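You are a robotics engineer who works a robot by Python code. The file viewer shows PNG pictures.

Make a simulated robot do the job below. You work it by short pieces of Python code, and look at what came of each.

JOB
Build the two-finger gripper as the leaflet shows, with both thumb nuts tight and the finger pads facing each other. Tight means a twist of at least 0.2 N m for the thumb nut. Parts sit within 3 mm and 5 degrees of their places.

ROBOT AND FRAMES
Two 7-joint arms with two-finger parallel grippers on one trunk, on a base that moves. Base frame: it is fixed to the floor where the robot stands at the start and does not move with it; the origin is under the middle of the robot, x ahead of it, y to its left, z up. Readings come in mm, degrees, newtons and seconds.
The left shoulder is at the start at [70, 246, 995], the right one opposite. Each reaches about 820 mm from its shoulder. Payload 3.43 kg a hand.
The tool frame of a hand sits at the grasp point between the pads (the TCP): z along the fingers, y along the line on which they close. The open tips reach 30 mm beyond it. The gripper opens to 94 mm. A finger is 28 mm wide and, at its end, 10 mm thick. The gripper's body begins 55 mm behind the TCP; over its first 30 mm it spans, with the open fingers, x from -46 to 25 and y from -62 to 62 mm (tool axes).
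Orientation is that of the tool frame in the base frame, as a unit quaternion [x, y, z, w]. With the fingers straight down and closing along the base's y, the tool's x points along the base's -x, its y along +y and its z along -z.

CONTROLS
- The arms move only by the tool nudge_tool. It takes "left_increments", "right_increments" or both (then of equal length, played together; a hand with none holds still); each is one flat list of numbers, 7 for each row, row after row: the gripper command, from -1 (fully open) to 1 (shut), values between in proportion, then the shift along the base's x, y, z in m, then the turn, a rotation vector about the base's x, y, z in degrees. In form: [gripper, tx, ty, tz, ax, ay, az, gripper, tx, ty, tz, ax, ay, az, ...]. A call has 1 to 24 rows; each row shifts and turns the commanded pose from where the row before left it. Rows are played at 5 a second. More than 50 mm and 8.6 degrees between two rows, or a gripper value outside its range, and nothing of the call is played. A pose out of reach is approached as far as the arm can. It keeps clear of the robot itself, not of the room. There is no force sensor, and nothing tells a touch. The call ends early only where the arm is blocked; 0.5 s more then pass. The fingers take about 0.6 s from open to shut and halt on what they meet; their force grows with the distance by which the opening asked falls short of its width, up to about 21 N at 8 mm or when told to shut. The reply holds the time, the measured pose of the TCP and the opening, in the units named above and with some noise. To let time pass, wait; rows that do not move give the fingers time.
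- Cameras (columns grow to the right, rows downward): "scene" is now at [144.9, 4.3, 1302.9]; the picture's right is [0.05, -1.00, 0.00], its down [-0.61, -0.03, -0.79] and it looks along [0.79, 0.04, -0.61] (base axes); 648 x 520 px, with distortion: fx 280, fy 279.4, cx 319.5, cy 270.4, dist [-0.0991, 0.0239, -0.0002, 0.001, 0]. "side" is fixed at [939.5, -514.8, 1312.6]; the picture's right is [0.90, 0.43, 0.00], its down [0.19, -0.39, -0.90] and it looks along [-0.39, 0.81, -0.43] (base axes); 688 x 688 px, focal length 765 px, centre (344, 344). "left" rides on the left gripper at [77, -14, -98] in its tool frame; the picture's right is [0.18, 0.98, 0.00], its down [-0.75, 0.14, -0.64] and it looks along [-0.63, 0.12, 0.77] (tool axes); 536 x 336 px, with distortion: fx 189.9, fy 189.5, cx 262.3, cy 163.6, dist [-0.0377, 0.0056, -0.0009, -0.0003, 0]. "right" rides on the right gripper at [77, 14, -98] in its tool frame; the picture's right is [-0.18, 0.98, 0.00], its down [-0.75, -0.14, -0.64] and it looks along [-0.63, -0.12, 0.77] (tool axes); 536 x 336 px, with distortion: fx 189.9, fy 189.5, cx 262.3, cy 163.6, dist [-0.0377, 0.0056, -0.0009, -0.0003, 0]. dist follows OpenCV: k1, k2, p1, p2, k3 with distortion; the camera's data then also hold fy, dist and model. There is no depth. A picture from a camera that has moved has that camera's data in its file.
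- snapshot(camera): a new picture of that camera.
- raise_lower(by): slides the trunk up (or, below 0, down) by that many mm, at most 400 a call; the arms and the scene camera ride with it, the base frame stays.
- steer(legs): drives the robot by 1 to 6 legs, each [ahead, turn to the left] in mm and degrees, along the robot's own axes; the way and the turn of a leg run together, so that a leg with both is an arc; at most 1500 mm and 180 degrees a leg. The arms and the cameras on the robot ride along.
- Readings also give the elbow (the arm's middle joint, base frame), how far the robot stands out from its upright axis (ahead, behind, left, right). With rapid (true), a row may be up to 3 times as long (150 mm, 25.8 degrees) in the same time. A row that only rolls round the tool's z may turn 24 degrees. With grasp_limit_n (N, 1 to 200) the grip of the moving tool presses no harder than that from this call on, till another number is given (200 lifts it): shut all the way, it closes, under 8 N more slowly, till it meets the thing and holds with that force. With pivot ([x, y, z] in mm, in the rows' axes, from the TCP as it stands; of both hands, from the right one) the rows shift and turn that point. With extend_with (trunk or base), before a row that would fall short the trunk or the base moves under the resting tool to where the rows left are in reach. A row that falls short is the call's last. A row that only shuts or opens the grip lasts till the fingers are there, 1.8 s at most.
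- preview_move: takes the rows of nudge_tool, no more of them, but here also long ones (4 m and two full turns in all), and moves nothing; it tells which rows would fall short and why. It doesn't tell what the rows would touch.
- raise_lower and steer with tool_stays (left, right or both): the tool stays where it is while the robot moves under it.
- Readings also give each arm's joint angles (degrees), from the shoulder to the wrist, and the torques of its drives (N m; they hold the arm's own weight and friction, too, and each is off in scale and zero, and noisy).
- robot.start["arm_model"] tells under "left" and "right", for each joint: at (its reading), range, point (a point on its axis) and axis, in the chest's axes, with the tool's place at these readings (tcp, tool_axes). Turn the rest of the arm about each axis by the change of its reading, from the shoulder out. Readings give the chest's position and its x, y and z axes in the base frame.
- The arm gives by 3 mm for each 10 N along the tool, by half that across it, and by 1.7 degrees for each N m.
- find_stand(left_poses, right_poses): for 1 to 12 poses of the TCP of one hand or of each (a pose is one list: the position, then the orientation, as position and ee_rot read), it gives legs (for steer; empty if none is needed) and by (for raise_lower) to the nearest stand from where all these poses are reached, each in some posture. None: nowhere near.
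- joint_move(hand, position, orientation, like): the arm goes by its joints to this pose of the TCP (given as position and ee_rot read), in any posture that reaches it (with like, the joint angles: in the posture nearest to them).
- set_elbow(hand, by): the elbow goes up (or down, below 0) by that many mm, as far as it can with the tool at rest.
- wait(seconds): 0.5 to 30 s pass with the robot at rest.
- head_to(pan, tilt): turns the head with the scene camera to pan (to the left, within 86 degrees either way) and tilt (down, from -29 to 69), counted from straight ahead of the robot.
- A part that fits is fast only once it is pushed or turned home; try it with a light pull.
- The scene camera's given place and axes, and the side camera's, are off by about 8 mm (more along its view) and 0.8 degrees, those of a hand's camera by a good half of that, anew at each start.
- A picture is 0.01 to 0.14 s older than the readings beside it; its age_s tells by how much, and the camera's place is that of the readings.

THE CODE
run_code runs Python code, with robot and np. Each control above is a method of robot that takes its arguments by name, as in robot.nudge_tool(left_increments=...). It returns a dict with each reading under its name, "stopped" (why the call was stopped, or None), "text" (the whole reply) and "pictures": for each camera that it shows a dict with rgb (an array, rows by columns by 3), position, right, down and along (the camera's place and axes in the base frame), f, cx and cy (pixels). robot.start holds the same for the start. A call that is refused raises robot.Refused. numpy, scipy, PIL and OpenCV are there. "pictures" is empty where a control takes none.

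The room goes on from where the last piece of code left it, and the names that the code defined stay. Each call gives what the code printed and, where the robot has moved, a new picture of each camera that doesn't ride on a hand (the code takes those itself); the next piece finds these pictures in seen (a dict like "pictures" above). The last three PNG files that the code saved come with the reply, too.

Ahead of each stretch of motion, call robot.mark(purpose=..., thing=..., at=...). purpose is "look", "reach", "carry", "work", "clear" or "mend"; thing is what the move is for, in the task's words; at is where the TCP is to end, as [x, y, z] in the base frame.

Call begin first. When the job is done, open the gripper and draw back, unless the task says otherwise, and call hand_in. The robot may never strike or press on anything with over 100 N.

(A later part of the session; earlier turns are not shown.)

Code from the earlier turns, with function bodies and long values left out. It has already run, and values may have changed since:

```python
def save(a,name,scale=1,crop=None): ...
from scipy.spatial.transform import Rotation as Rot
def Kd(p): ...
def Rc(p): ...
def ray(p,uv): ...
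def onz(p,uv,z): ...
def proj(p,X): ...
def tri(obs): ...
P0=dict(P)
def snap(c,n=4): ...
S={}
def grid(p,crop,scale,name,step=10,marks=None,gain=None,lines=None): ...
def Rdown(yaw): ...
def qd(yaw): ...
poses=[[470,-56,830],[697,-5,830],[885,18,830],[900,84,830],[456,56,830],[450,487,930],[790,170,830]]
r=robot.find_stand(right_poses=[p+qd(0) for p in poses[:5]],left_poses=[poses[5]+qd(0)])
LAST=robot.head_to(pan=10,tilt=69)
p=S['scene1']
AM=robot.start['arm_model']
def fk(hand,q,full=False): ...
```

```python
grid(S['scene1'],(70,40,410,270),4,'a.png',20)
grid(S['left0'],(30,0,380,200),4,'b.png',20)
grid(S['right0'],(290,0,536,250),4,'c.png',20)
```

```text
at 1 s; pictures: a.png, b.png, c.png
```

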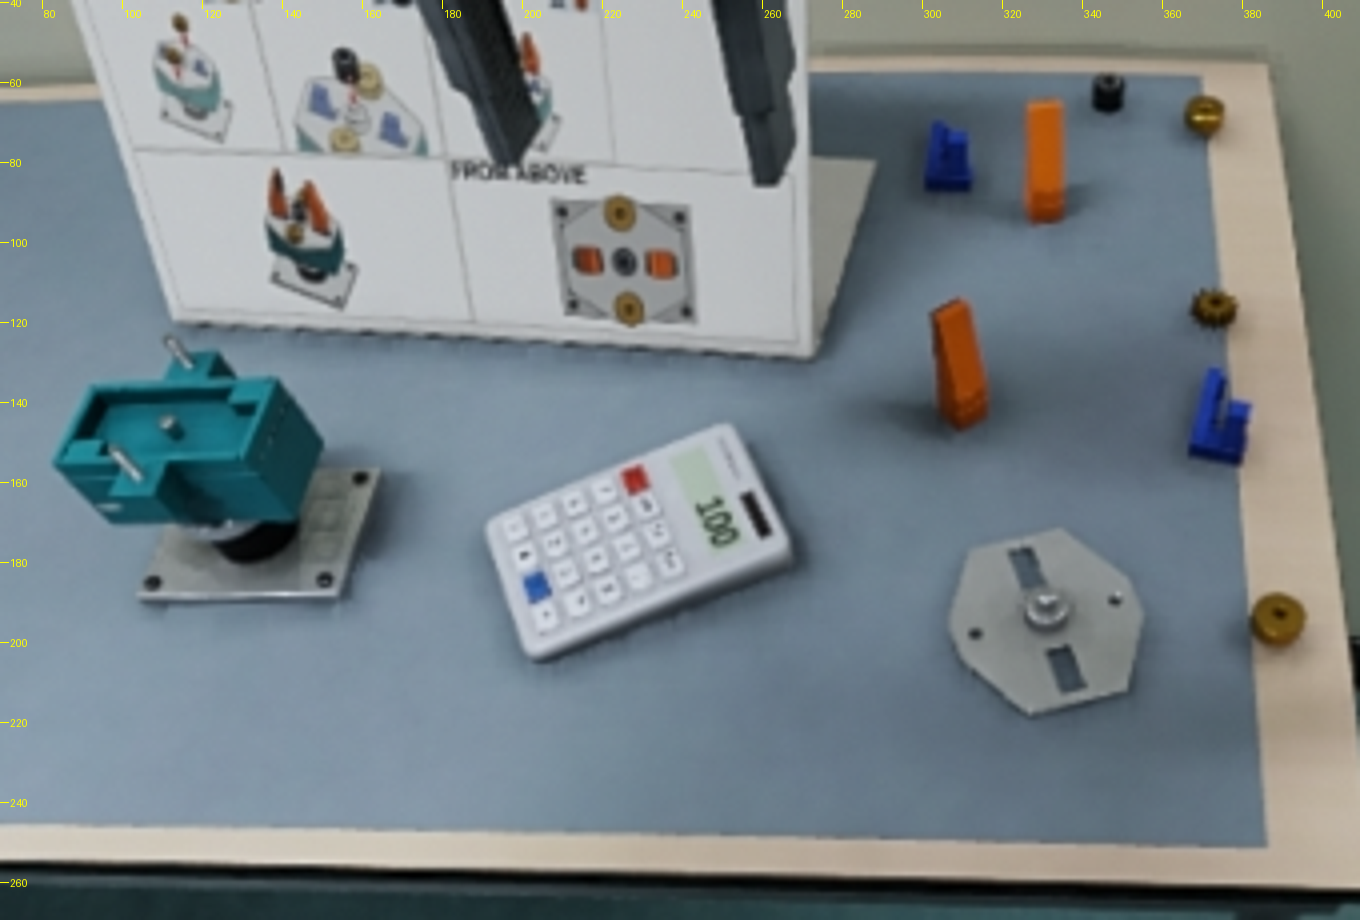

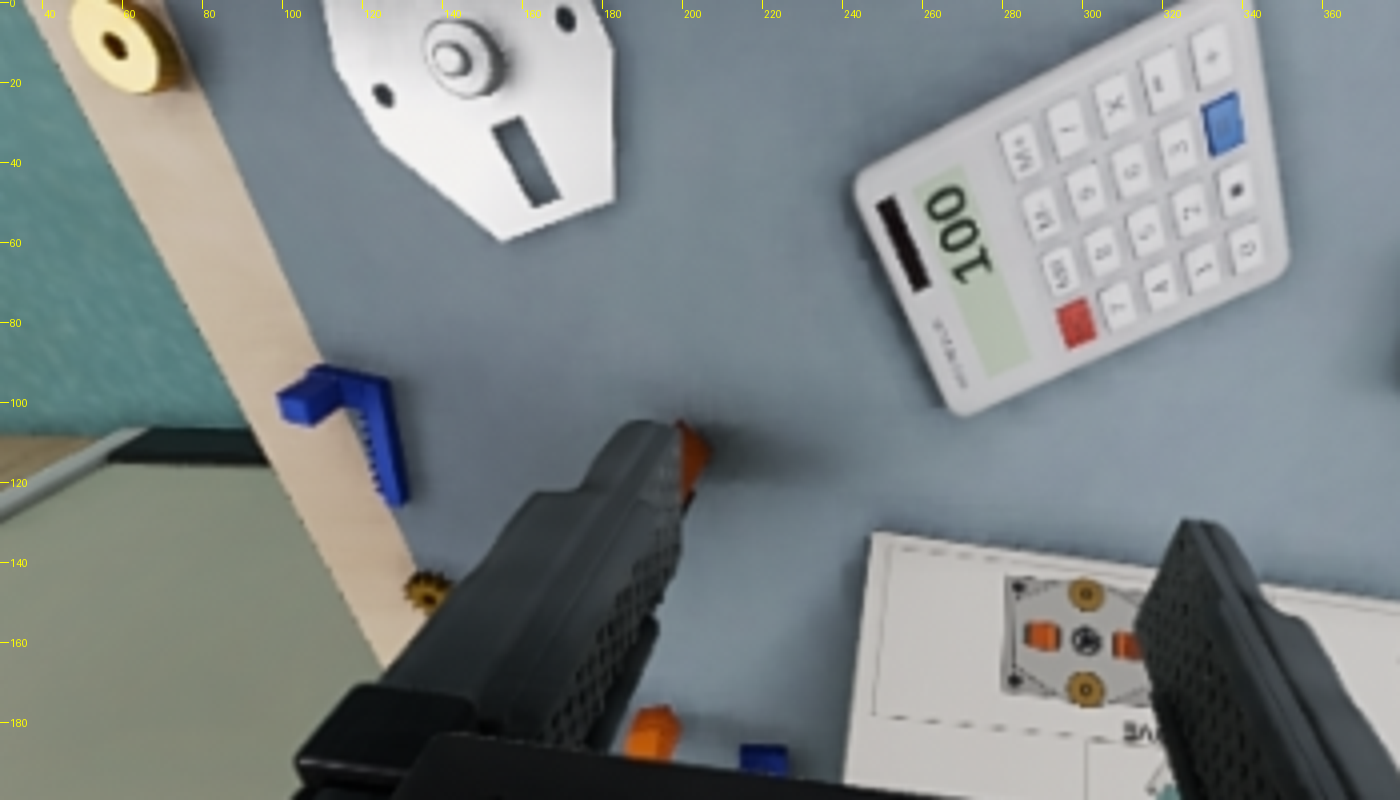

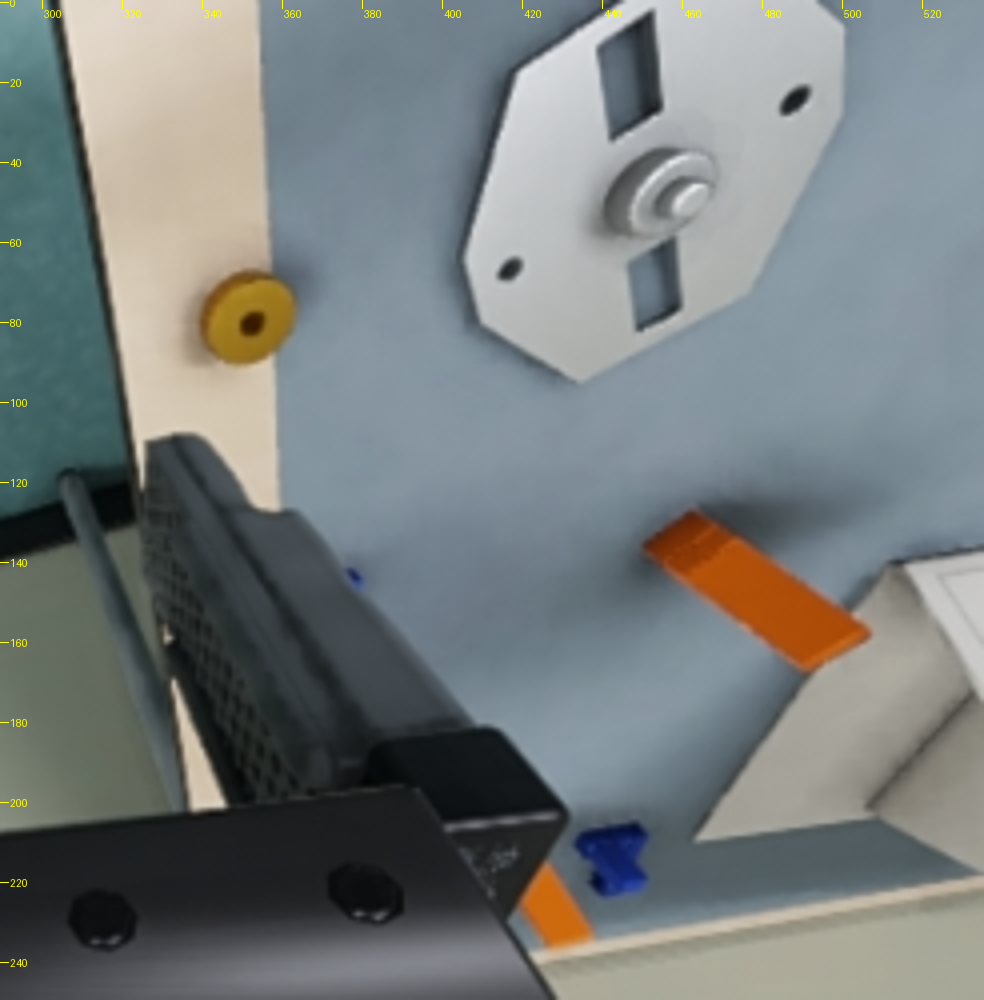

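```python
def tips(p,h,gap=None):
    g=(p[h+'_gap'] if gap is None else gap)/2
    L=np.array([[sx*14,sy*(g+t),30] for sy in(-1,1) for t in (0,10) for sx in(-1,1)])
    return p[h+'_p']+L@p[h+'_R'].T
grid(S['side0'],(230,190,400,360),7,'a.png',10,marks=proj(S['side0'],tips(S['side0'],'left')))
grid(S['side0'],(330,400,688,688),4,'b.png',20)
grid(S['scene0'],(380,270,510,360),8,'c.png',10,marks=proj(S['scene0'],tips(S['scene0'],'right')),gain=0.7)
print(proj(S['side0'],tips(S['side0'],'right')))
```

```text
[[-28.96 521.  ]
 [-54.25 511.25]
 [-39.82 528.56]
 [-65.25 518.53]
 [ 60.27 458.89]
 [ 36.4  451.24]
 [ 68.56 453.11]
 [ 44.84 445.65]]
at 1 s; pictures: a.png, b.png, c.png
```

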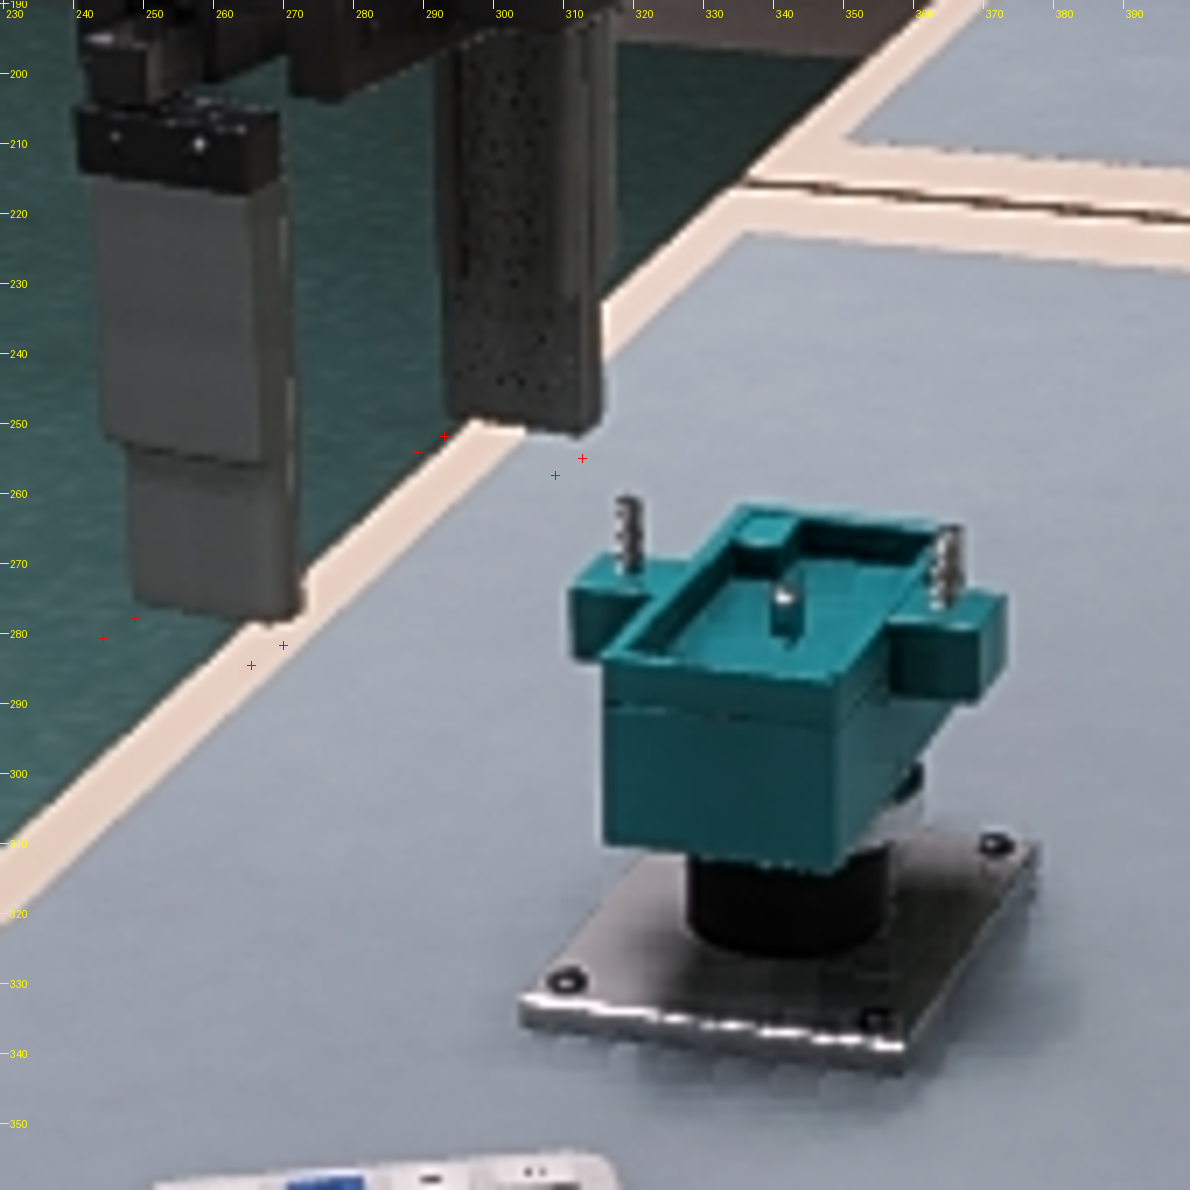

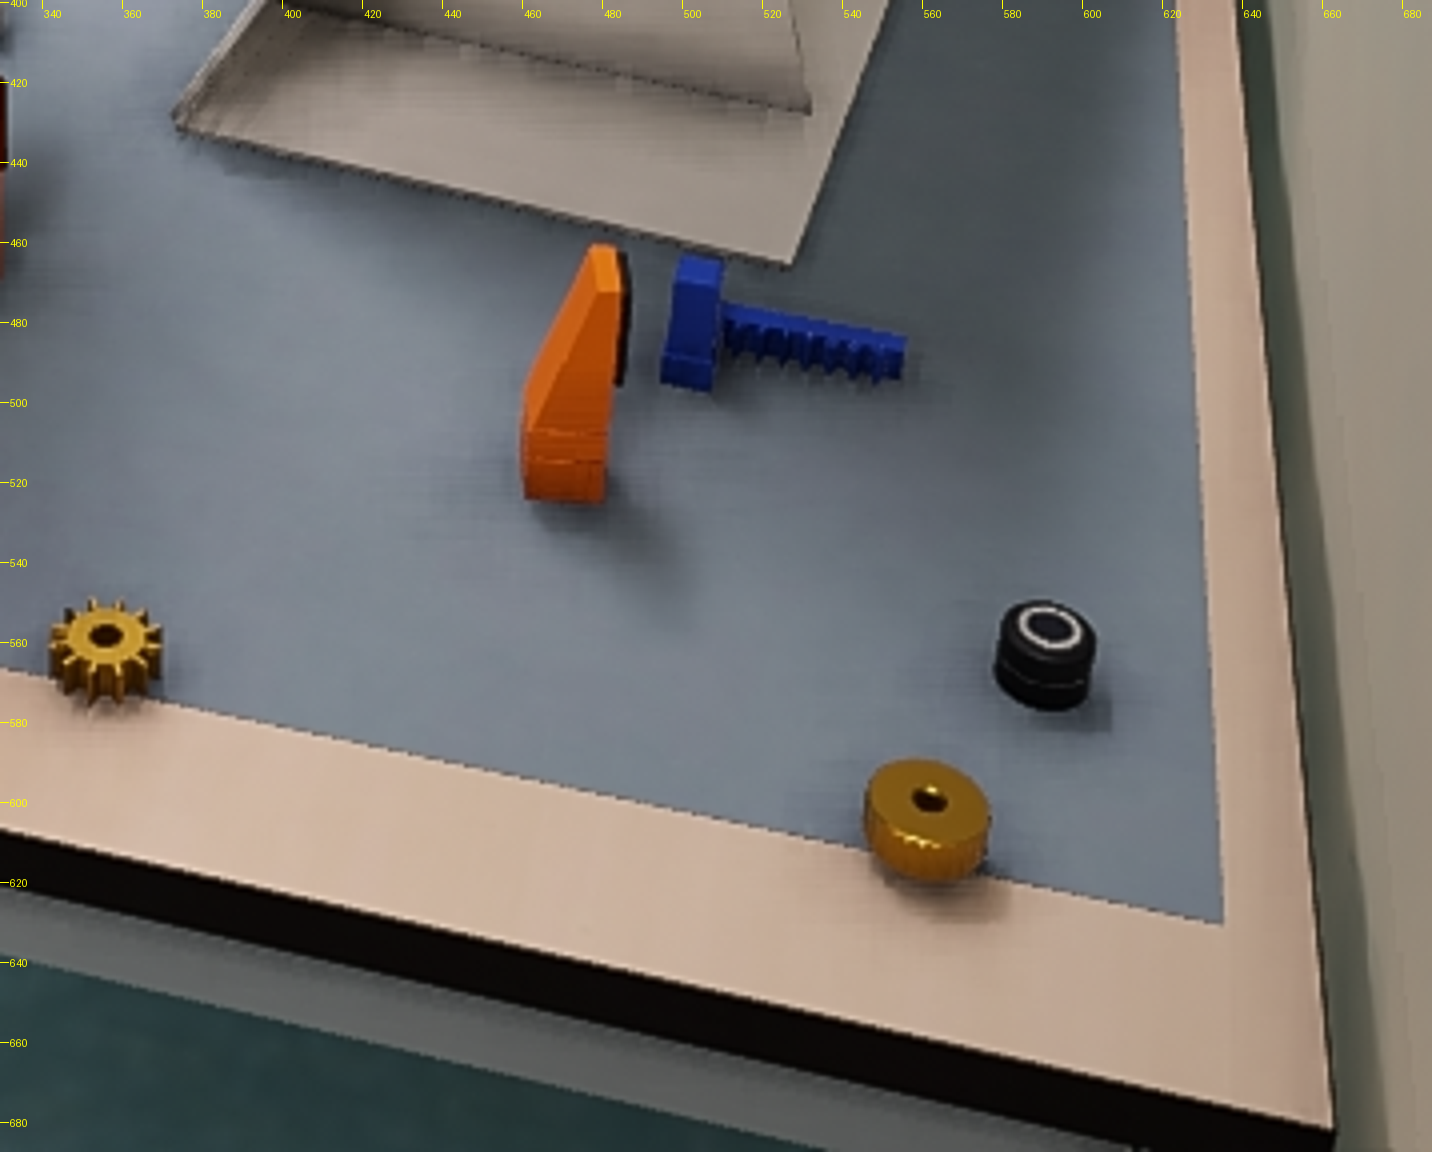

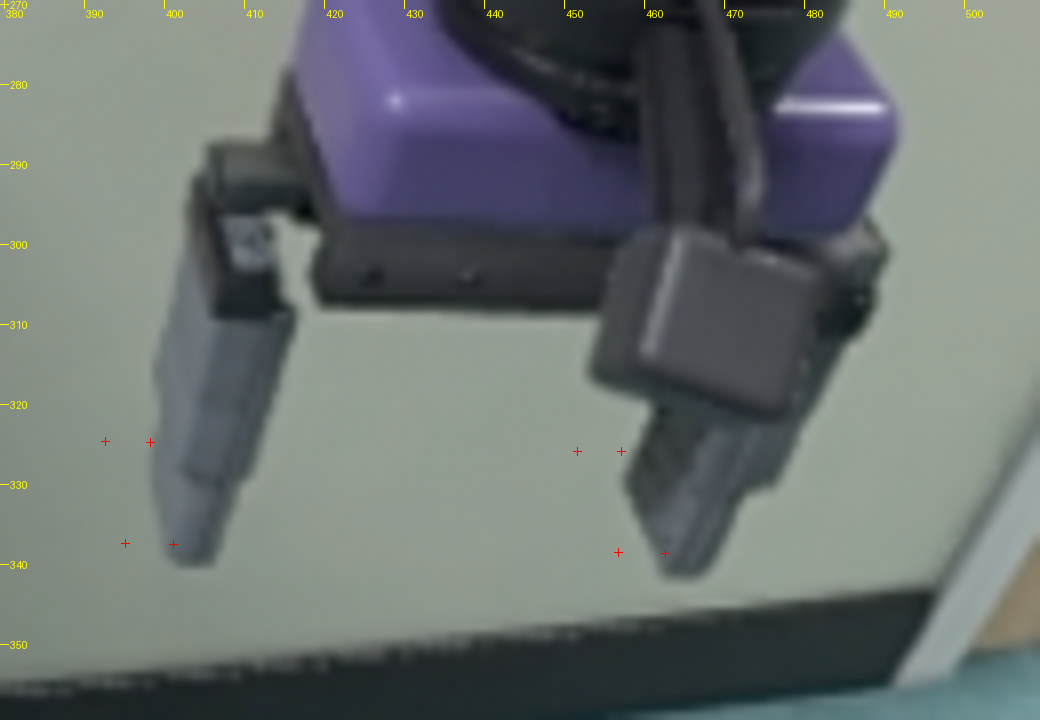

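```python
from scipy.optimize import least_squares
OBS={}   # (image,point)->(u,v,sigma)
def add(img,x0,y0,sc,d,sig=0.5):
    for k,(X,Y) in d.items(): OBS[(img,k)]=(X/sc+x0-.5,Y/sc+y0-.5,sig)
add('scene0',60,170,4,dict(pin=(97,678),studF=(120,600),studN=(33,712),bNL=(41,833),bNR=(231,825),bFR=(287,712),red=(566,708),blue=(455,826),chL=(907,845),chR=(1043,793),cstub=(975,803),nut1=(1206,791),gear=(1103,496),nut2=(1075,335),cap=(992,321),lfBR=(741,575),lfBL=(129,560),lfback=(798,397),matFR=(1069,308)))
add('scene1',70,40,4,dict(pin=(168,422),studF=(170,341),studN=(115,449),bNL=(152,582),bNR=(325,579),bFR=(360,478),red=(635,479),blue=(537,586),chL=(975,633),chR=(1116,599),cstub=(1046,602),nut1=(1279,613),gear=(1214,303),nut2=(1205,109),cap=(1109,82),lfBR=(813,358),lfBL=(174,321),lfback=(877,160),matFR=(1202,76),matNR=(1267,846),hNL=(54,463),hFL=(92,386),hFR=(277,378),hNR=(247,461)))
add('left0',30,0,4,dict(nut1=(115,45),chR=(384,95),chL=(566,19),cstub=(449,60),red=(1076,323),blue=(1222,123),gear=(428,599),lfBR=(873,532),r1post=(295,408)))
add('left0',370,20,7,dict(bNR=(304,171),bFR=(149,507),pin=(712,477),studN=(970,279),studF=(647,698),hNR=(553,305),hNL=(1095,346),hFL=(853,630),hFR=(385,605)))
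add('right0',290,0,4,dict(nut1=(252,323),chR=(510,269),chL=(795,99),cstub=(689,201),lfBR=(893,562),lfback=(694,841),r2post=(620,879)))
add('side0',0,300,3,dict(nut1=(390,663),chR=(541,556),chL=(573,444),cstub=(553,461),red=(937,232),blue=(830,181),matNR=(108,614),r1post=(734,652)))
add('side0',230,190,7,dict(pin=(786,592),studN=(628,499),studF=(950,529),bNR=(566,979),bFR=(876,1019),hNR=(602,657),hFR=(835,680),hNL=(738,504)))
add('side0',330,400,4,dict(gear=(105,635),nut2=(930,798),cap=(1050,627),lfBR=(174,124),lfback=(792,265),matFR=(1223,924),r2post=(702,264)))
# points that ride on a hand: (image,hand,tool point)->uv
TOOL=[]
def addtool(img,hand,pt,x0,y0,sc,XY,sig=1.): TOOL.append((img,hand,np.array(pt,float),(XY[0]/sc+x0-.5,XY[1]/sc+y0-.5),sig))
addtool('side0','left',(0,-57,30),230,190,7,(205,615))
addtool('side0','left',(0,47,30),230,190,7,(513,429))
addtool('side0','right',(0,47,30),0,300,3,(163,451))
addtool('scene0','right',(14,52,30),380,270,8,(190,568))
addtool('scene0','right',(14,-52,30),380,270,8,(682,578))
addtool('right0','right',(14,47,30),290,0,4,(146,438))
addtool('left0','left',(14,47,30),30,0,4,(1182,518))
addtool('left0','left',(14,-47,30),30,0,4,(680,419))
addtool('right0','right',(14,-47,30),0,0,2,(389,264))
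CAMS=['scene','side','left','right']
DEL={c:np.zeros(6) for c in CAMS}; IMD={}; PTS={}
def corr(p,dl=None,di=None):
    if dl is None: dl=DEL[p['cam']]
    d=np.array(dl)+(0 if di is None else di)
    R=Rc(p); q=dict(p); q['position']=np.array(p['position'])+R@d[:3]
    R2=R@Rot.from_rotvec(np.radians(d[3:])).as_matrix(); q['right'],q['down'],q['along']=R2.T
    return q
def C(name): return corr(S[name],None,IMD.get(name))
EXTRA=[]
def ba(verbose=True):
    imgs=sorted({i for i,k in OBS}|{t[0] for t in TOOL})
    names=sorted({k for i,k in OBS}); names=[k for k in names if sum((i,k) in OBS for i in imgs)>=2]
    for k in names:
        if k not in PTS: PTS[k]=tri([(corr(S[i]),OBS[i,k][:2]) for i in imgs if (i,k) in OBS])[0]
    x0=np.concatenate([DEL[c] for c in CAMS]+[IMD.get(i,np.zeros(6)) for i in imgs]+[PTS[k] for k in names])
    per={i:[k for k in names if (i,k) in OBS] for i in imgs}
    def un(x):
        D={c:x[6*j:6*j+6] for j,c in enumerate(CAMS)}; o=24
        I={i:x[o+6*j:o+6*j+6] for j,i in enumerate(imgs)}; o+=6*len(imgs)
        return D,I,{k:x[o+3*j:o+3*j+3] for j,k in enumerate(names)}
    def f(x,lab=None):
        D,I,X=un(x); r=[]
        for c in CAMS:
            s=1 if c in('scene','side') else .6
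            r.append(D[c]/(s*np.array([6,6,10,.6,.6,.6])))
        for i in imgs:
            r.append(I[i]/np.array([.5,.5,.5,.1,.1,.1])/(0.01 if S[i]['cam']=='side' else 1))
            q=corr(S[i],D[S[i]['cam']],I[i])
            if per[i]:
                o=np.array([OBS[i,k] for k in per[i]]); e=proj(q,[X[k] for k in per[i]])-o[:,:2]
                r.append((e/o[:,2:]).ravel())
                if lab is not None: lab+=[(i,k,ee) for k,ee in zip(per[i],e)]
            for t in TOOL:
                if t[0]==i:
                    qq=corr(S[i],D[S[i]['cam']]) if t[1]==S[i]['cam'] else q
                    e=proj(qq,S[i][t[1]+'_p']+S[i][t[1]+'_R']@t[2])[0]-t[3]; r.append(e/t[4])
                    if lab is not None: lab.append((i,'tool'+str(t[2]),e))
        for g in EXTRA: r.append(np.atleast_1d(g(X)))
        return np.concatenate(r)
    s=least_squares(f,x0,loss='soft_l1',f_scale=2)
    D,I,X=un(s.x); DEL.update(D); IMD.update(I); PTS.update(X)
    cov=np.linalg.inv(s.jac.T@s.jac); sd=un(np.sqrt(np.diag(cov)))
    lab=[];f(s.x,lab)
    if verbose:
        print('rms',np.sqrt(np.mean([e@e/2 for _,_,e in lab])))
        for c in CAMS: print(c,D[c],sd[0][c])
        for k in names: print(k,X[k],sd[2][k])
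        for i,k,e in lab:
            if np.abs(e).max()>1: print('res',i,k,e)
EXTRA.append(lambda X:[(X['matFR'][2]-X['matNR'][2])/.3,(X['hNR'][2]-X['hFR'][2])/.3,(X['hNL'][2]-X['hFR'][2])/.3,(X['hFL'][2]-X['hFR'][2])/.3,(X['nut1'][2]-X['nut2'][2])/.3,(X['studN'][2]-X['studF'][2])/.3,(X['chL'][2]-X['chR'][2])/.3,(X['bNR'][2]-X['bFR'][2])/.3,(X['bNL'][2]-X['bFR'][2])/.3])
ba()
```

```text
rms 0.3808438221352868
scene [-5.74  1.89 -6.81  0.88 -0.57 -0.37] [1.91 1.28 1.48 0.13 0.18 0.14]
side [-5.77  1.76  2.59 -0.3   0.04  0.  ] [2.94 2.31 2.26 0.16 0.18 0.11]
left [ 1.42  0.57 -1.82  0.07  0.39 -0.47] [0.78 0.79 0.91 0.21 0.19 0.17]
right [ 2.28 -4.35  5.78  0.   -0.15 -0.21] [0.75 0.77 1.27 0.24 0.2  0.18]
bFR [486.49 453.67 809.27] [1.23 1.71 1.54]
bNL [400.08 544.17 809.27] [1.57 2.24 1.57]
bNR [415.41 442.67 809.29] [1.19 1.63 1.54]
blue [424.6  320.24 813.91] [0.98 1.2  1.38]
cap [901.3   92.58 815.58] [1.52 1.63 1.25]
chL [439.27  93.83 804.29] [0.7  0.83 0.89]
chR [472.63  27.81 804.34] [0.67 0.74 0.88]
cstub [455.78  60.9  820.41] [0.68 0.76 0.92]
gear [698.68  -0.16 809.6 ] [1.07 1.04 1.06]
hFL [461.57 553.17 887.74] [1.4  2.28 1.46]
hFR [477.18 452.85 887.77] [1.16 1.64 1.43]
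hNL [408.95 544.75 887.85] [1.32 2.11 1.45]
hNR [424.66 443.49 887.67] [1.11 1.61 1.43]
lfBL [592.71 636.64 810.96] [16.92 22.41 16.91]
lfBR [617.83 225.33 802.87] [0.99 1.1  1.16]
lfback [807.98 232.87 803.13] [1.34 1.58 1.3 ]
matFR [949.81  32.07 799.63] [1.69 1.6  1.04]
matNR [349.85 -61.89 799.6 ] [1.03 1.02 1.03]
nut1 [472.15 -53.98 814.35] [0.67 0.72 0.92]
nut2 [886.64  25.89 814.34] [1.51 1.43 0.95]
pin [442.95 498.04 886.9 ] [1.21 1.9  1.55]
r1post [586.81 -18.59 833.22] [0.94 0.98 1.04]
r2post [794.14 174.31 833.49] [1.35 2.81 1.98]
red [498.49 289.7  818.17] [0.96 1.12 1.24]
studF [479.44 503.05 904.84] [1.26 1.92 1.46]
studN [406.75 492.39 904.93] [1.19 1.82 1.45]
res left0 tool[14. 47. 30.] [-0.55 -1.52]
res right0 lfback [-1.17 -0.6 ]
res right0 r2post [2.63 1.06]
res scene1 cstub [ 0.06 -1.23]
res side0 r2post [-0.2   1.18]
at 1 s; pictures: none, as the robot has not moved
```

```python
s1=C('scene1');s0=C('scene0');sd=C('side0')
tc=onz(s1,(413.5,260.5),799.3); te=onz(s1,(70,253.3),799.3); print(tc,te,onz(sd,(0,531),799.3),onz(sd,(335,216),799.3),'leg',onz(s1,(352.5,330),0))
print('lfTR',tri([(s0,(241.9,191.1)),(sd,(528,226))]),tri([(s0,(241.9,191.1)),(sd,(535,212))]),'lfTL',tri([(s0,(82.9,194.6)),(sd,(575,160))]))
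o,v=ray(s0,(241.9,191.1))
for t in [680,700,720,740,760]: print(o+v*t,proj(sd,o+v*t))
grid(S['side0'],(360,140,620,460),3,'a.png',20)
ang=np.radians(8.9); U=np.array([np.cos(ang),np.sin(ang)]); V=np.array([-np.sin(ang),np.cos(ang)])
T=lambda p:np.array([(np.array(p[:2])-tc[:2])@U,(np.array(p[:2])-tc[:2])@V])
parts={k:PTS[k][:2] for k in ['gear','r1post','r2post','cstub','nut1','nut2','cap','pin','studN','studF']}
parts['f1']=np.array([592,130]);parts['f2']=np.array([778,117])
print({k:T(v).round() .tolist() for k,v in parts.items()},T([0,0]))
def R2(a): a=np.radians(a); return np.array([[np.cos(a),-np.sin(a)],[np.sin(a),np.cos(a)]])
for Cd,Cl in [(-235,330),(-235,360),(-235,390)]:
    c=tc[:2]+U*Cd+V*Cl; print('C',c)
    for H in [10,15,20,25,58,64,70]:
        s=c+R2(H)@[70,-246]; print(H,{k:int(np.linalg.norm(v-s)) for k,v in parts.items()})
```

```text
[ 339.9  -113.22  799.3 ] [235.49 553.65 799.3 ] [ 350.28 -110.03  799.3 ] [ 159.02 1049.15  799.3 ] leg [348.67 -81.29   0.  ]
lfTR (array([ 774.89,  237.19, 1070.92]), [10.3, 10.3]) (array([ 777.47,  239.6 , 1077.76]), [18.0, 18.0]) lfTL (array([ 750.48,  652.  , 1063.74]), [0.0, 0.0])
[ 740.96  222.7  1073.61] [[487.52 232.51]]
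[ 758.68  228.96 1066.79] [[505.66 239.58]]
[ 776.41  235.23 1059.97] [[523.76 246.63]]
[ 794.14  241.49 1053.15] [[541.8  253.65]]
[ 811.87  247.75 1046.32] [[559.78 260.66]]
{'gear': [372.0, 56.0], 'r1post': [259.0, 55.0], 'r2post': [493.0, 214.0], 'cstub': [141.0, 154.0], 'nut1': [140.0, 38.0], 'nut2': [562.0, 53.0], 'cap': [586.0, 116.0], 'pin': [196.0, 588.0], 'studN': [160.0, 588.0], 'studF': [233.0, 587.0], 'f1': [287.0, 201.0], 'f2': [468.0, 160.0]} [-318.29  164.45]
C [ 56.67 176.45]
10 {'gear': 533, 'r1post': 419, 'r2post': 666, 'cstub': 309, 'nut1': 303, 'nut2': 722, 'cap': 747, 'pin': 616, 'studN': 595, 'studF': 637, 'f1': 461, 'f2': 633}
15 {'gear': 512, 'r1post': 399, 'r2post': 643, 'cstub': 287, 'nut1': 284, 'nut2': 702, 'cap': 726, 'pin': 598, 'studN': 578, 'studF': 619, 'f1': 439, 'f2': 611}
20 {'gear': 493, 'r1post': 380, 'r2post': 622, 'cstub': 265, 'nut1': 266, 'nut2': 682, 'cap': 705, 'pin': 579, 'studN': 560, 'studF': 599, 'f1': 417, 'f2': 590}
25 {'gear': 474, 'r1post': 362, 'r2post': 601, 'cstub': 244, 'nut1': 250, 'nut2': 663, 'cap': 686, 'pin': 559, 'studN': 541, 'studF': 579, 'f1': 396, 'f2': 569}
58 {'gear': 410, 'r1post': 310, 'r2post': 496, 'cstub': 159, 'nut1': 232, 'nut2': 589, 'cap': 599, 'pin': 416, 'studN': 400, 'studF': 435, 'f1': 290, 'f2': 475}
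64 {'gear': 411, 'r1post': 316, 'r2post': 487, 'cstub': 163, 'nut1': 247, 'nut2': 587, 'cap': 594, 'pin': 390, 'studN': 374, 'studF': 408, 'f1': 283, 'f2': 469}
70 {'gear': 418, 'r1post': 326, 'r2post': 482, 'cstub': 173, 'nut1': 265, 'nut2': 589, 'cap': 593, 'pin': 364, 'studN': 347, 'studF': 383, 'f1': 281, 'f2': 468}
C [ 52.03 206.09]
10 {'gear': 535, 'r1post': 423, 'r2post': 660, 'cstub': 304, 'nut1': 309, 'nut2': 724, 'cap': 746, 'pin': 592, 'studN': 570, 'studF': 614, 'f1': 455, 'f2': 630}
15 {'gear': 515, 'r1post': 403, 'r2post': 639, 'cstub': 282, 'nut1': 291, 'nut2': 704, 'cap': 725, 'pin': 573, 'studN': 552, 'studF': 595, 'f1': 433, 'f2': 608}
20 {'gear': 496, 'r1post': 385, 'r2post': 617, 'cstub': 261, 'nut1': 275, 'nut2': 685, 'cap': 705, 'pin': 554, 'studN': 534, 'studF': 575, 'f1': 411, 'f2': 588}
25 {'gear': 479, 'r1post': 368, 'r2post': 596, 'cstub': 241, 'nut1': 261, 'nut2': 667, 'cap': 686, 'pin': 534, 'studN': 514, 'studF': 555, 'f1': 390, 'f2': 568}
58 {'gear': 423, 'r1post': 327, 'r2post': 497, 'cstub': 174, 'nut1': 257, 'nut2': 598, 'cap': 605, 'pin': 390, 'studN': 373, 'studF': 410, 'f1': 294, 'f2': 480}
64 {'gear': 426, 'r1post': 335, 'r2post': 490, 'cstub': 182, 'nut1': 273, 'nut2': 598, 'cap': 601, 'pin': 364, 'studN': 346, 'studF': 384, 'f1': 289, 'f2': 476}
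70 {'gear': 434, 'r1post': 347, 'r2post': 487, 'cstub': 195, 'nut1': 292, 'nut2': 601, 'cap': 601, 'pin': 338, 'studN': 320, 'studF': 359, 'f1': 290, 'f2': 476}
C [ 47.39 235.72]
10 {'gear': 539, 'r1post': 428, 'r2post': 657, 'cstub': 301, 'nut1': 318, 'nut2': 727, 'cap': 747, 'pin': 568, 'studN': 546, 'studF': 591, 'f1': 450, 'f2': 628}
15 {'gear': 520, 'r1post': 409, 'r2post': 635, 'cstub': 280, 'nut1': 301, 'nut2': 708, 'cap': 726, 'pin': 549, 'studN': 527, 'studF': 572, 'f1': 428, 'f2': 607}
20 {'gear': 502, 'r1post': 392, 'r2post': 614, 'cstub': 260, 'nut1': 286, 'nut2': 689, 'cap': 706, 'pin': 529, 'studN': 508, 'studF': 552, 'f1': 407, 'f2': 587}
25 {'gear': 485, 'r1post': 376, 'r2post': 594, 'cstub': 241, 'nut1': 274, 'nut2': 672, 'cap': 688, 'pin': 509, 'studN': 489, 'studF': 531, 'f1': 387, 'f2': 568}
58 {'gear': 437, 'r1post': 346, 'r2post': 501, 'cstub': 192, 'nut1': 282, 'nut2': 609, 'cap': 612, 'pin': 365, 'studN': 346, 'studF': 386, 'f1': 300, 'f2': 487}
64 {'gear': 442, 'r1post': 355, 'r2post': 495, 'cstub': 203, 'nut1': 299, 'nut2': 610, 'cap': 610, 'pin': 339, 'studN': 320, 'studF': 360, 'f1': 299, 'f2': 484}
70 {'gear': 451, 'r1post': 369, 'r2post': 493, 'cstub': 219, 'nut1': 320, 'nut2': 614, 'cap': 611, 'pin': 313, 'studN': 294, 'studF': 336, 'f1': 302, 'f2': 485}
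at 1 s; pictures: a.png
```

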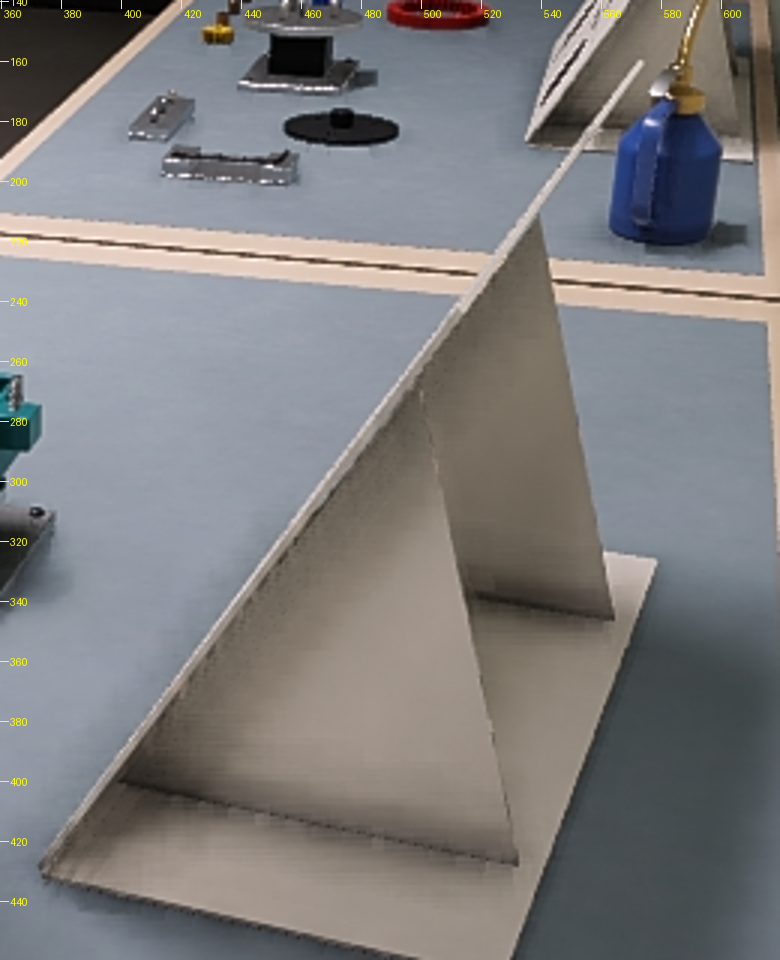

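```python
def show(r,h='right'):
    global LAST; LAST=r
    R=Rot.from_quat(r[h+'_ee_rot']); e=(R*Rot.from_quat([0,1,0,0]).inv()).as_euler('zyx',degrees=True)
    print('t',r['clock'],'stop',r['stopped'],'| p',r[h+'_position'],'yaw,tilt',e,'gap',r[h+'_finger_gap'],'\n q',r[h+'_joint angles'],'tq',r[h+'_joint torques'],'elbow',r[h+'_elbow'],'chest',r['chest position'],'base',r['robot x, y, heading'])
robot.mark(purpose='reach',thing='gripper parts on the table',at=[527,308,1024])
show(robot.raise_lower(by=60))
show(robot.steer(legs=[[0,76.3],[211,0],[0,-44.3]]))
LAST=robot.head_to(pan=-15,tilt=48); print(LAST['text'])
for c in ['scene','right','left']: S[c+'2']=snap(c,2 if c=='scene' else 6)
grid(S['scene2'],(0,0,648,520),2,'a.png',50)
grid(S['right2'],(0,0,536,336),2,'b.png',50)
grid(S['left2'],(0,0,536,336),2,'c.png',50)
```

```text
t 2.7 stop None | p [461.3, -165.0, 1024.5] yaw,tilt [ 0.11  0.   -0.  ] gap 94.1 
 q [139.8, 40.3, 57.6, 104.6, 93.5, 103.3, -160.3] tq [12.0, -3.94, 8.58, -3.07, 0.09, 0.28, -0.02] elbow [235.6, -416.1, 1224.5] chest [-0.3, 0.1, 1051.9] base [2.0, -2.2, 0.0]
t 9.9 stop None | p [521.0, 316.0, 1025.4] yaw,tilt [32.99  0.   -0.  ] gap 94.1 
 q [139.8, 40.3, 57.6, 104.5, 93.5, 103.3, -160.3] tq [11.69, -3.42, 8.35, -2.79, 0.08, 0.04, 0.1] elbow [469.2, -15.5, 1222.2] chest [44.4, 204.3, 1052.6] base [44.9, 203.0, 32.9]
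clock: 11.2
left_position: [337.2, 667.0, 1092.4]
left_ee_rot: [-0.283, 0.959, 0.001, 0.0]
left_finger_gap: 94.1
left_joint angles: [165.4, 10.9, 12.5, 89.7, 14.3, -93.7, 40.5]
left_joint torques: [12.33, -1.31, 1.59, -7.25, 0.01, -0.06, 0.01]
left_elbow: [26.3, 542.5, 1324.4]
right_position: [521.3, 316.0, 1025.2]
right_ee_rot: [-0.284, 0.959, 0.0, 0.0]
right_finger_gap: 94.1
right_joint angles: [139.8, 40.3, 57.5, 104.5, 93.4, 103.3, -160.3]
right_joint torques: [11.57, -2.76, 8.65, -2.61, 0.02, 0.12, 0.11]
right_elbow: [467.0, -17.2, 1223.3]
trunk travel left (down, up): [-633.0, 207.0]
robot x, y, heading: [44.9, 203.0, 33.0]
stands out: [557.0, 272.0, 356.0, 492.0]
chest position: [44.5, 204.1, 1052.6]
chest axes: [[0.8391, 0.544, -0.0001], [-0.544, 0.8391, 0.0], [0.0001, 0.0001, 1.0]]
head pan, tilt: [-15.0, 48.0]
at 11 s; pictures: scene, side, a.png, b.png, c.png
```

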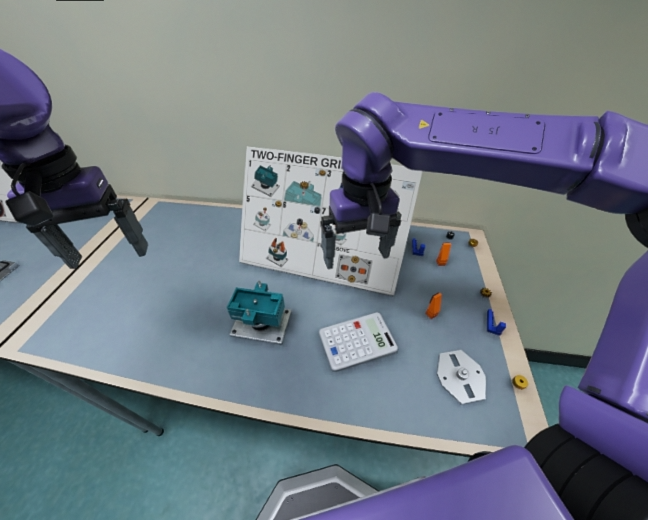

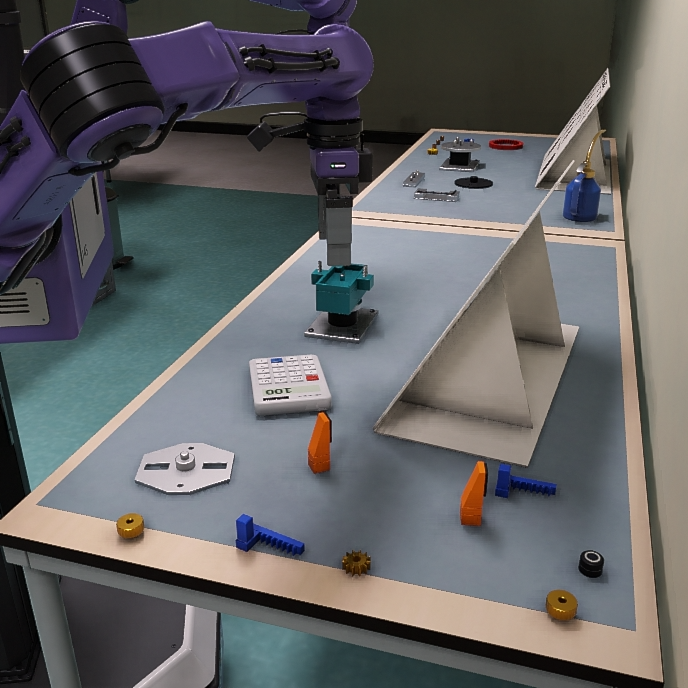

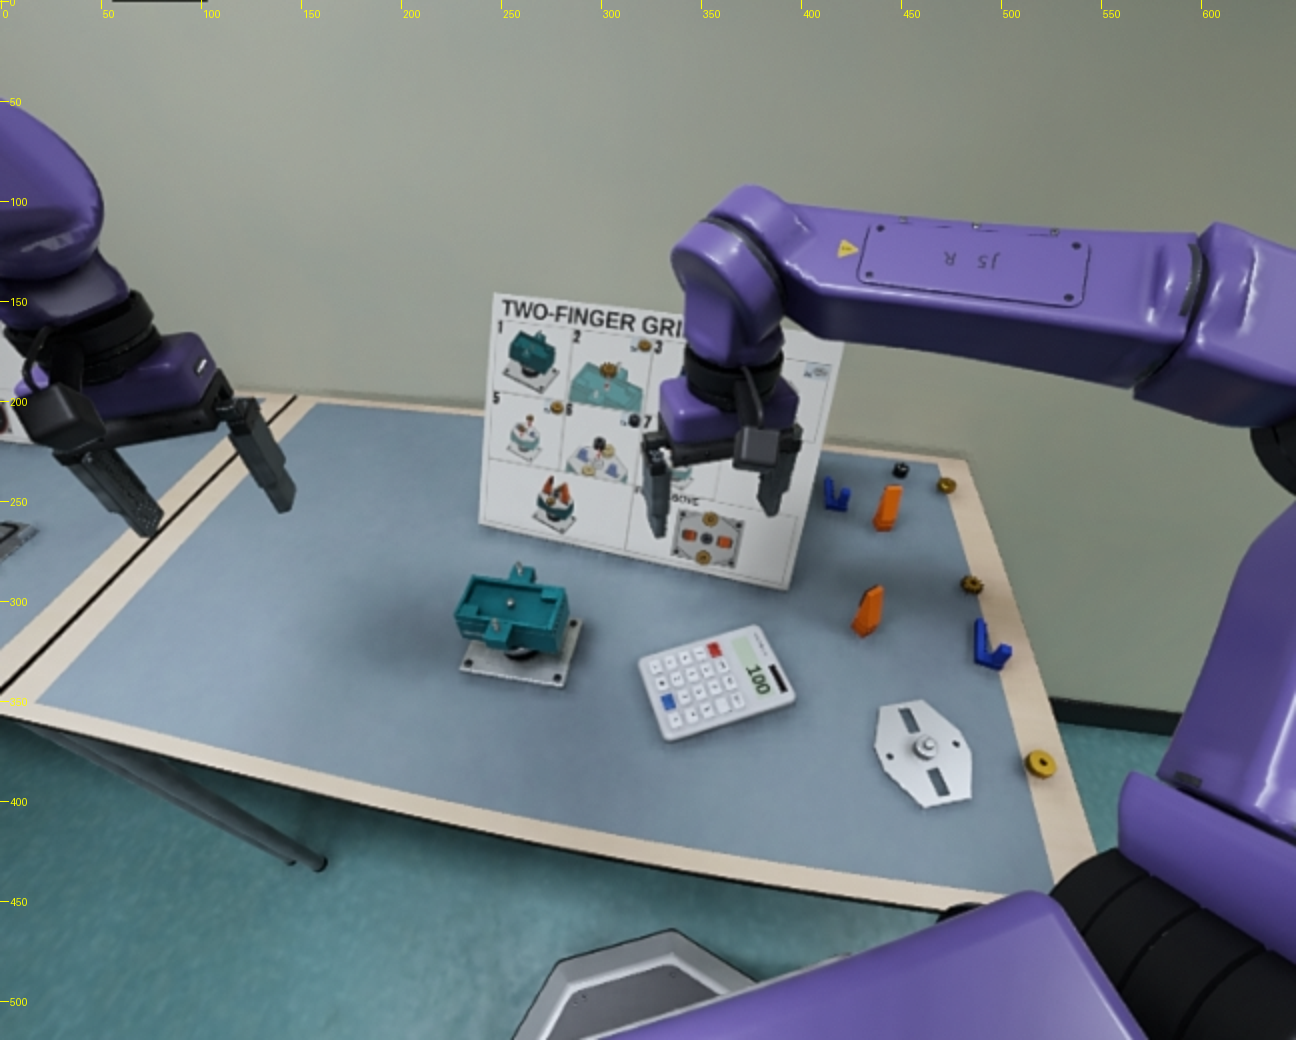

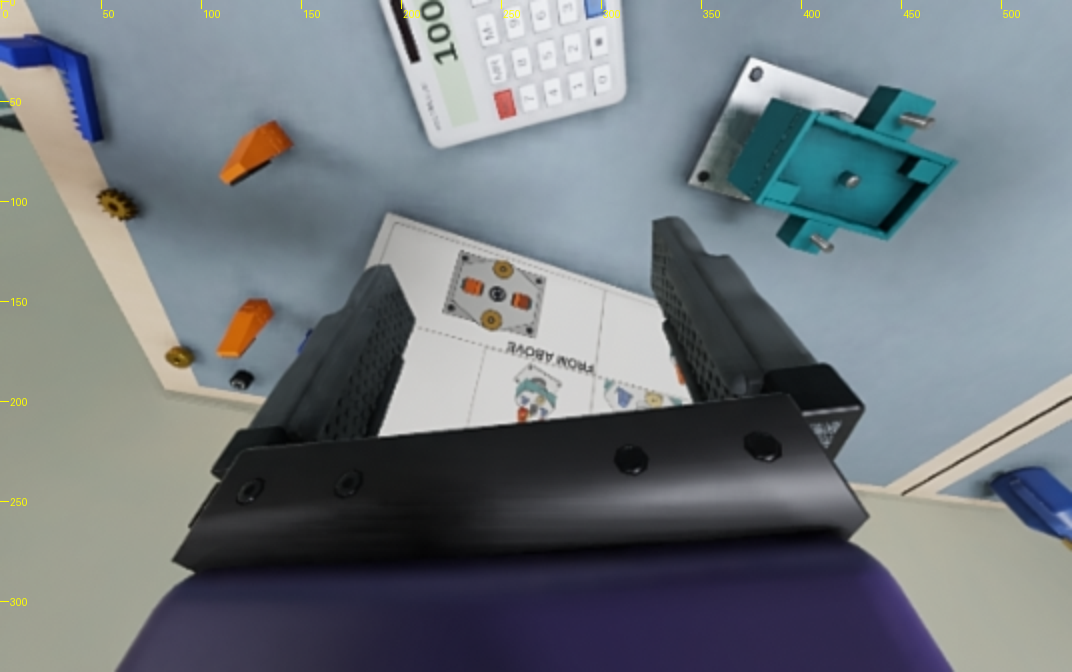

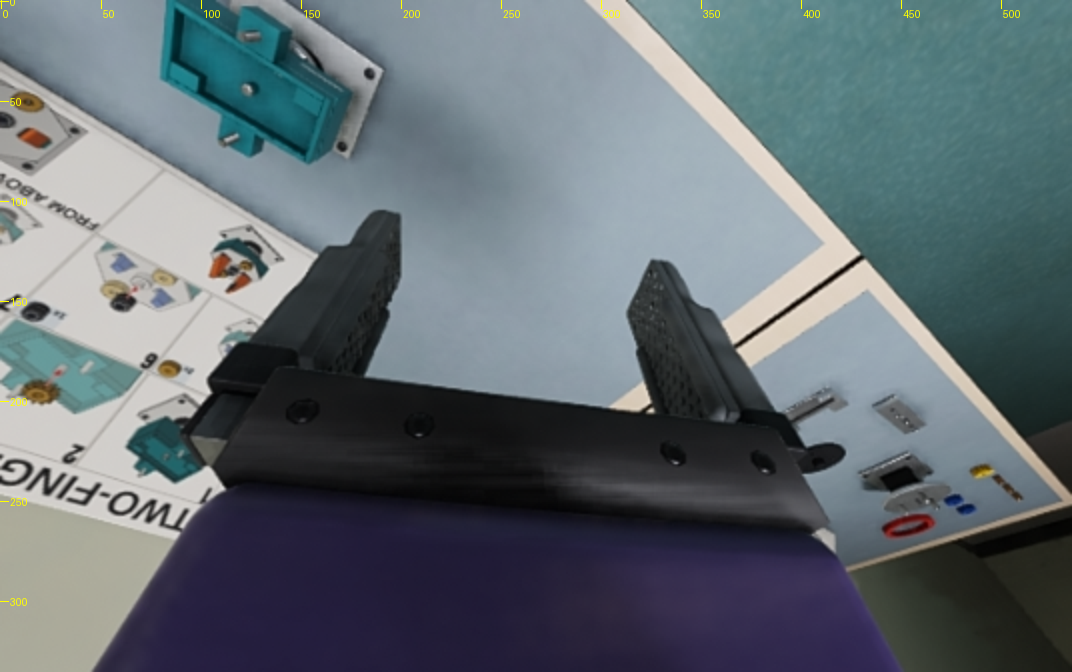

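```python
print(tri([(C('side0'),(80,341)),(dict(position=[247,133,0],right=[1,0,0],down=[0,1,0],along=[0,0,1],f=1,cx=0,cy=0),(0,0))]))
grid(S['right2'],(335,20,490,135),8,'a.png',10)
grid(S['right2'],(0,0,320,210),4,'b.png',20)
grid(S['left2'],(0,0,210,270),5,'c.png',20)
```

```text
(array([247.21, 133.22, 887.48]), [0.3, 0.3])
at 11 s; pictures: a.png, b.png, c.png
```

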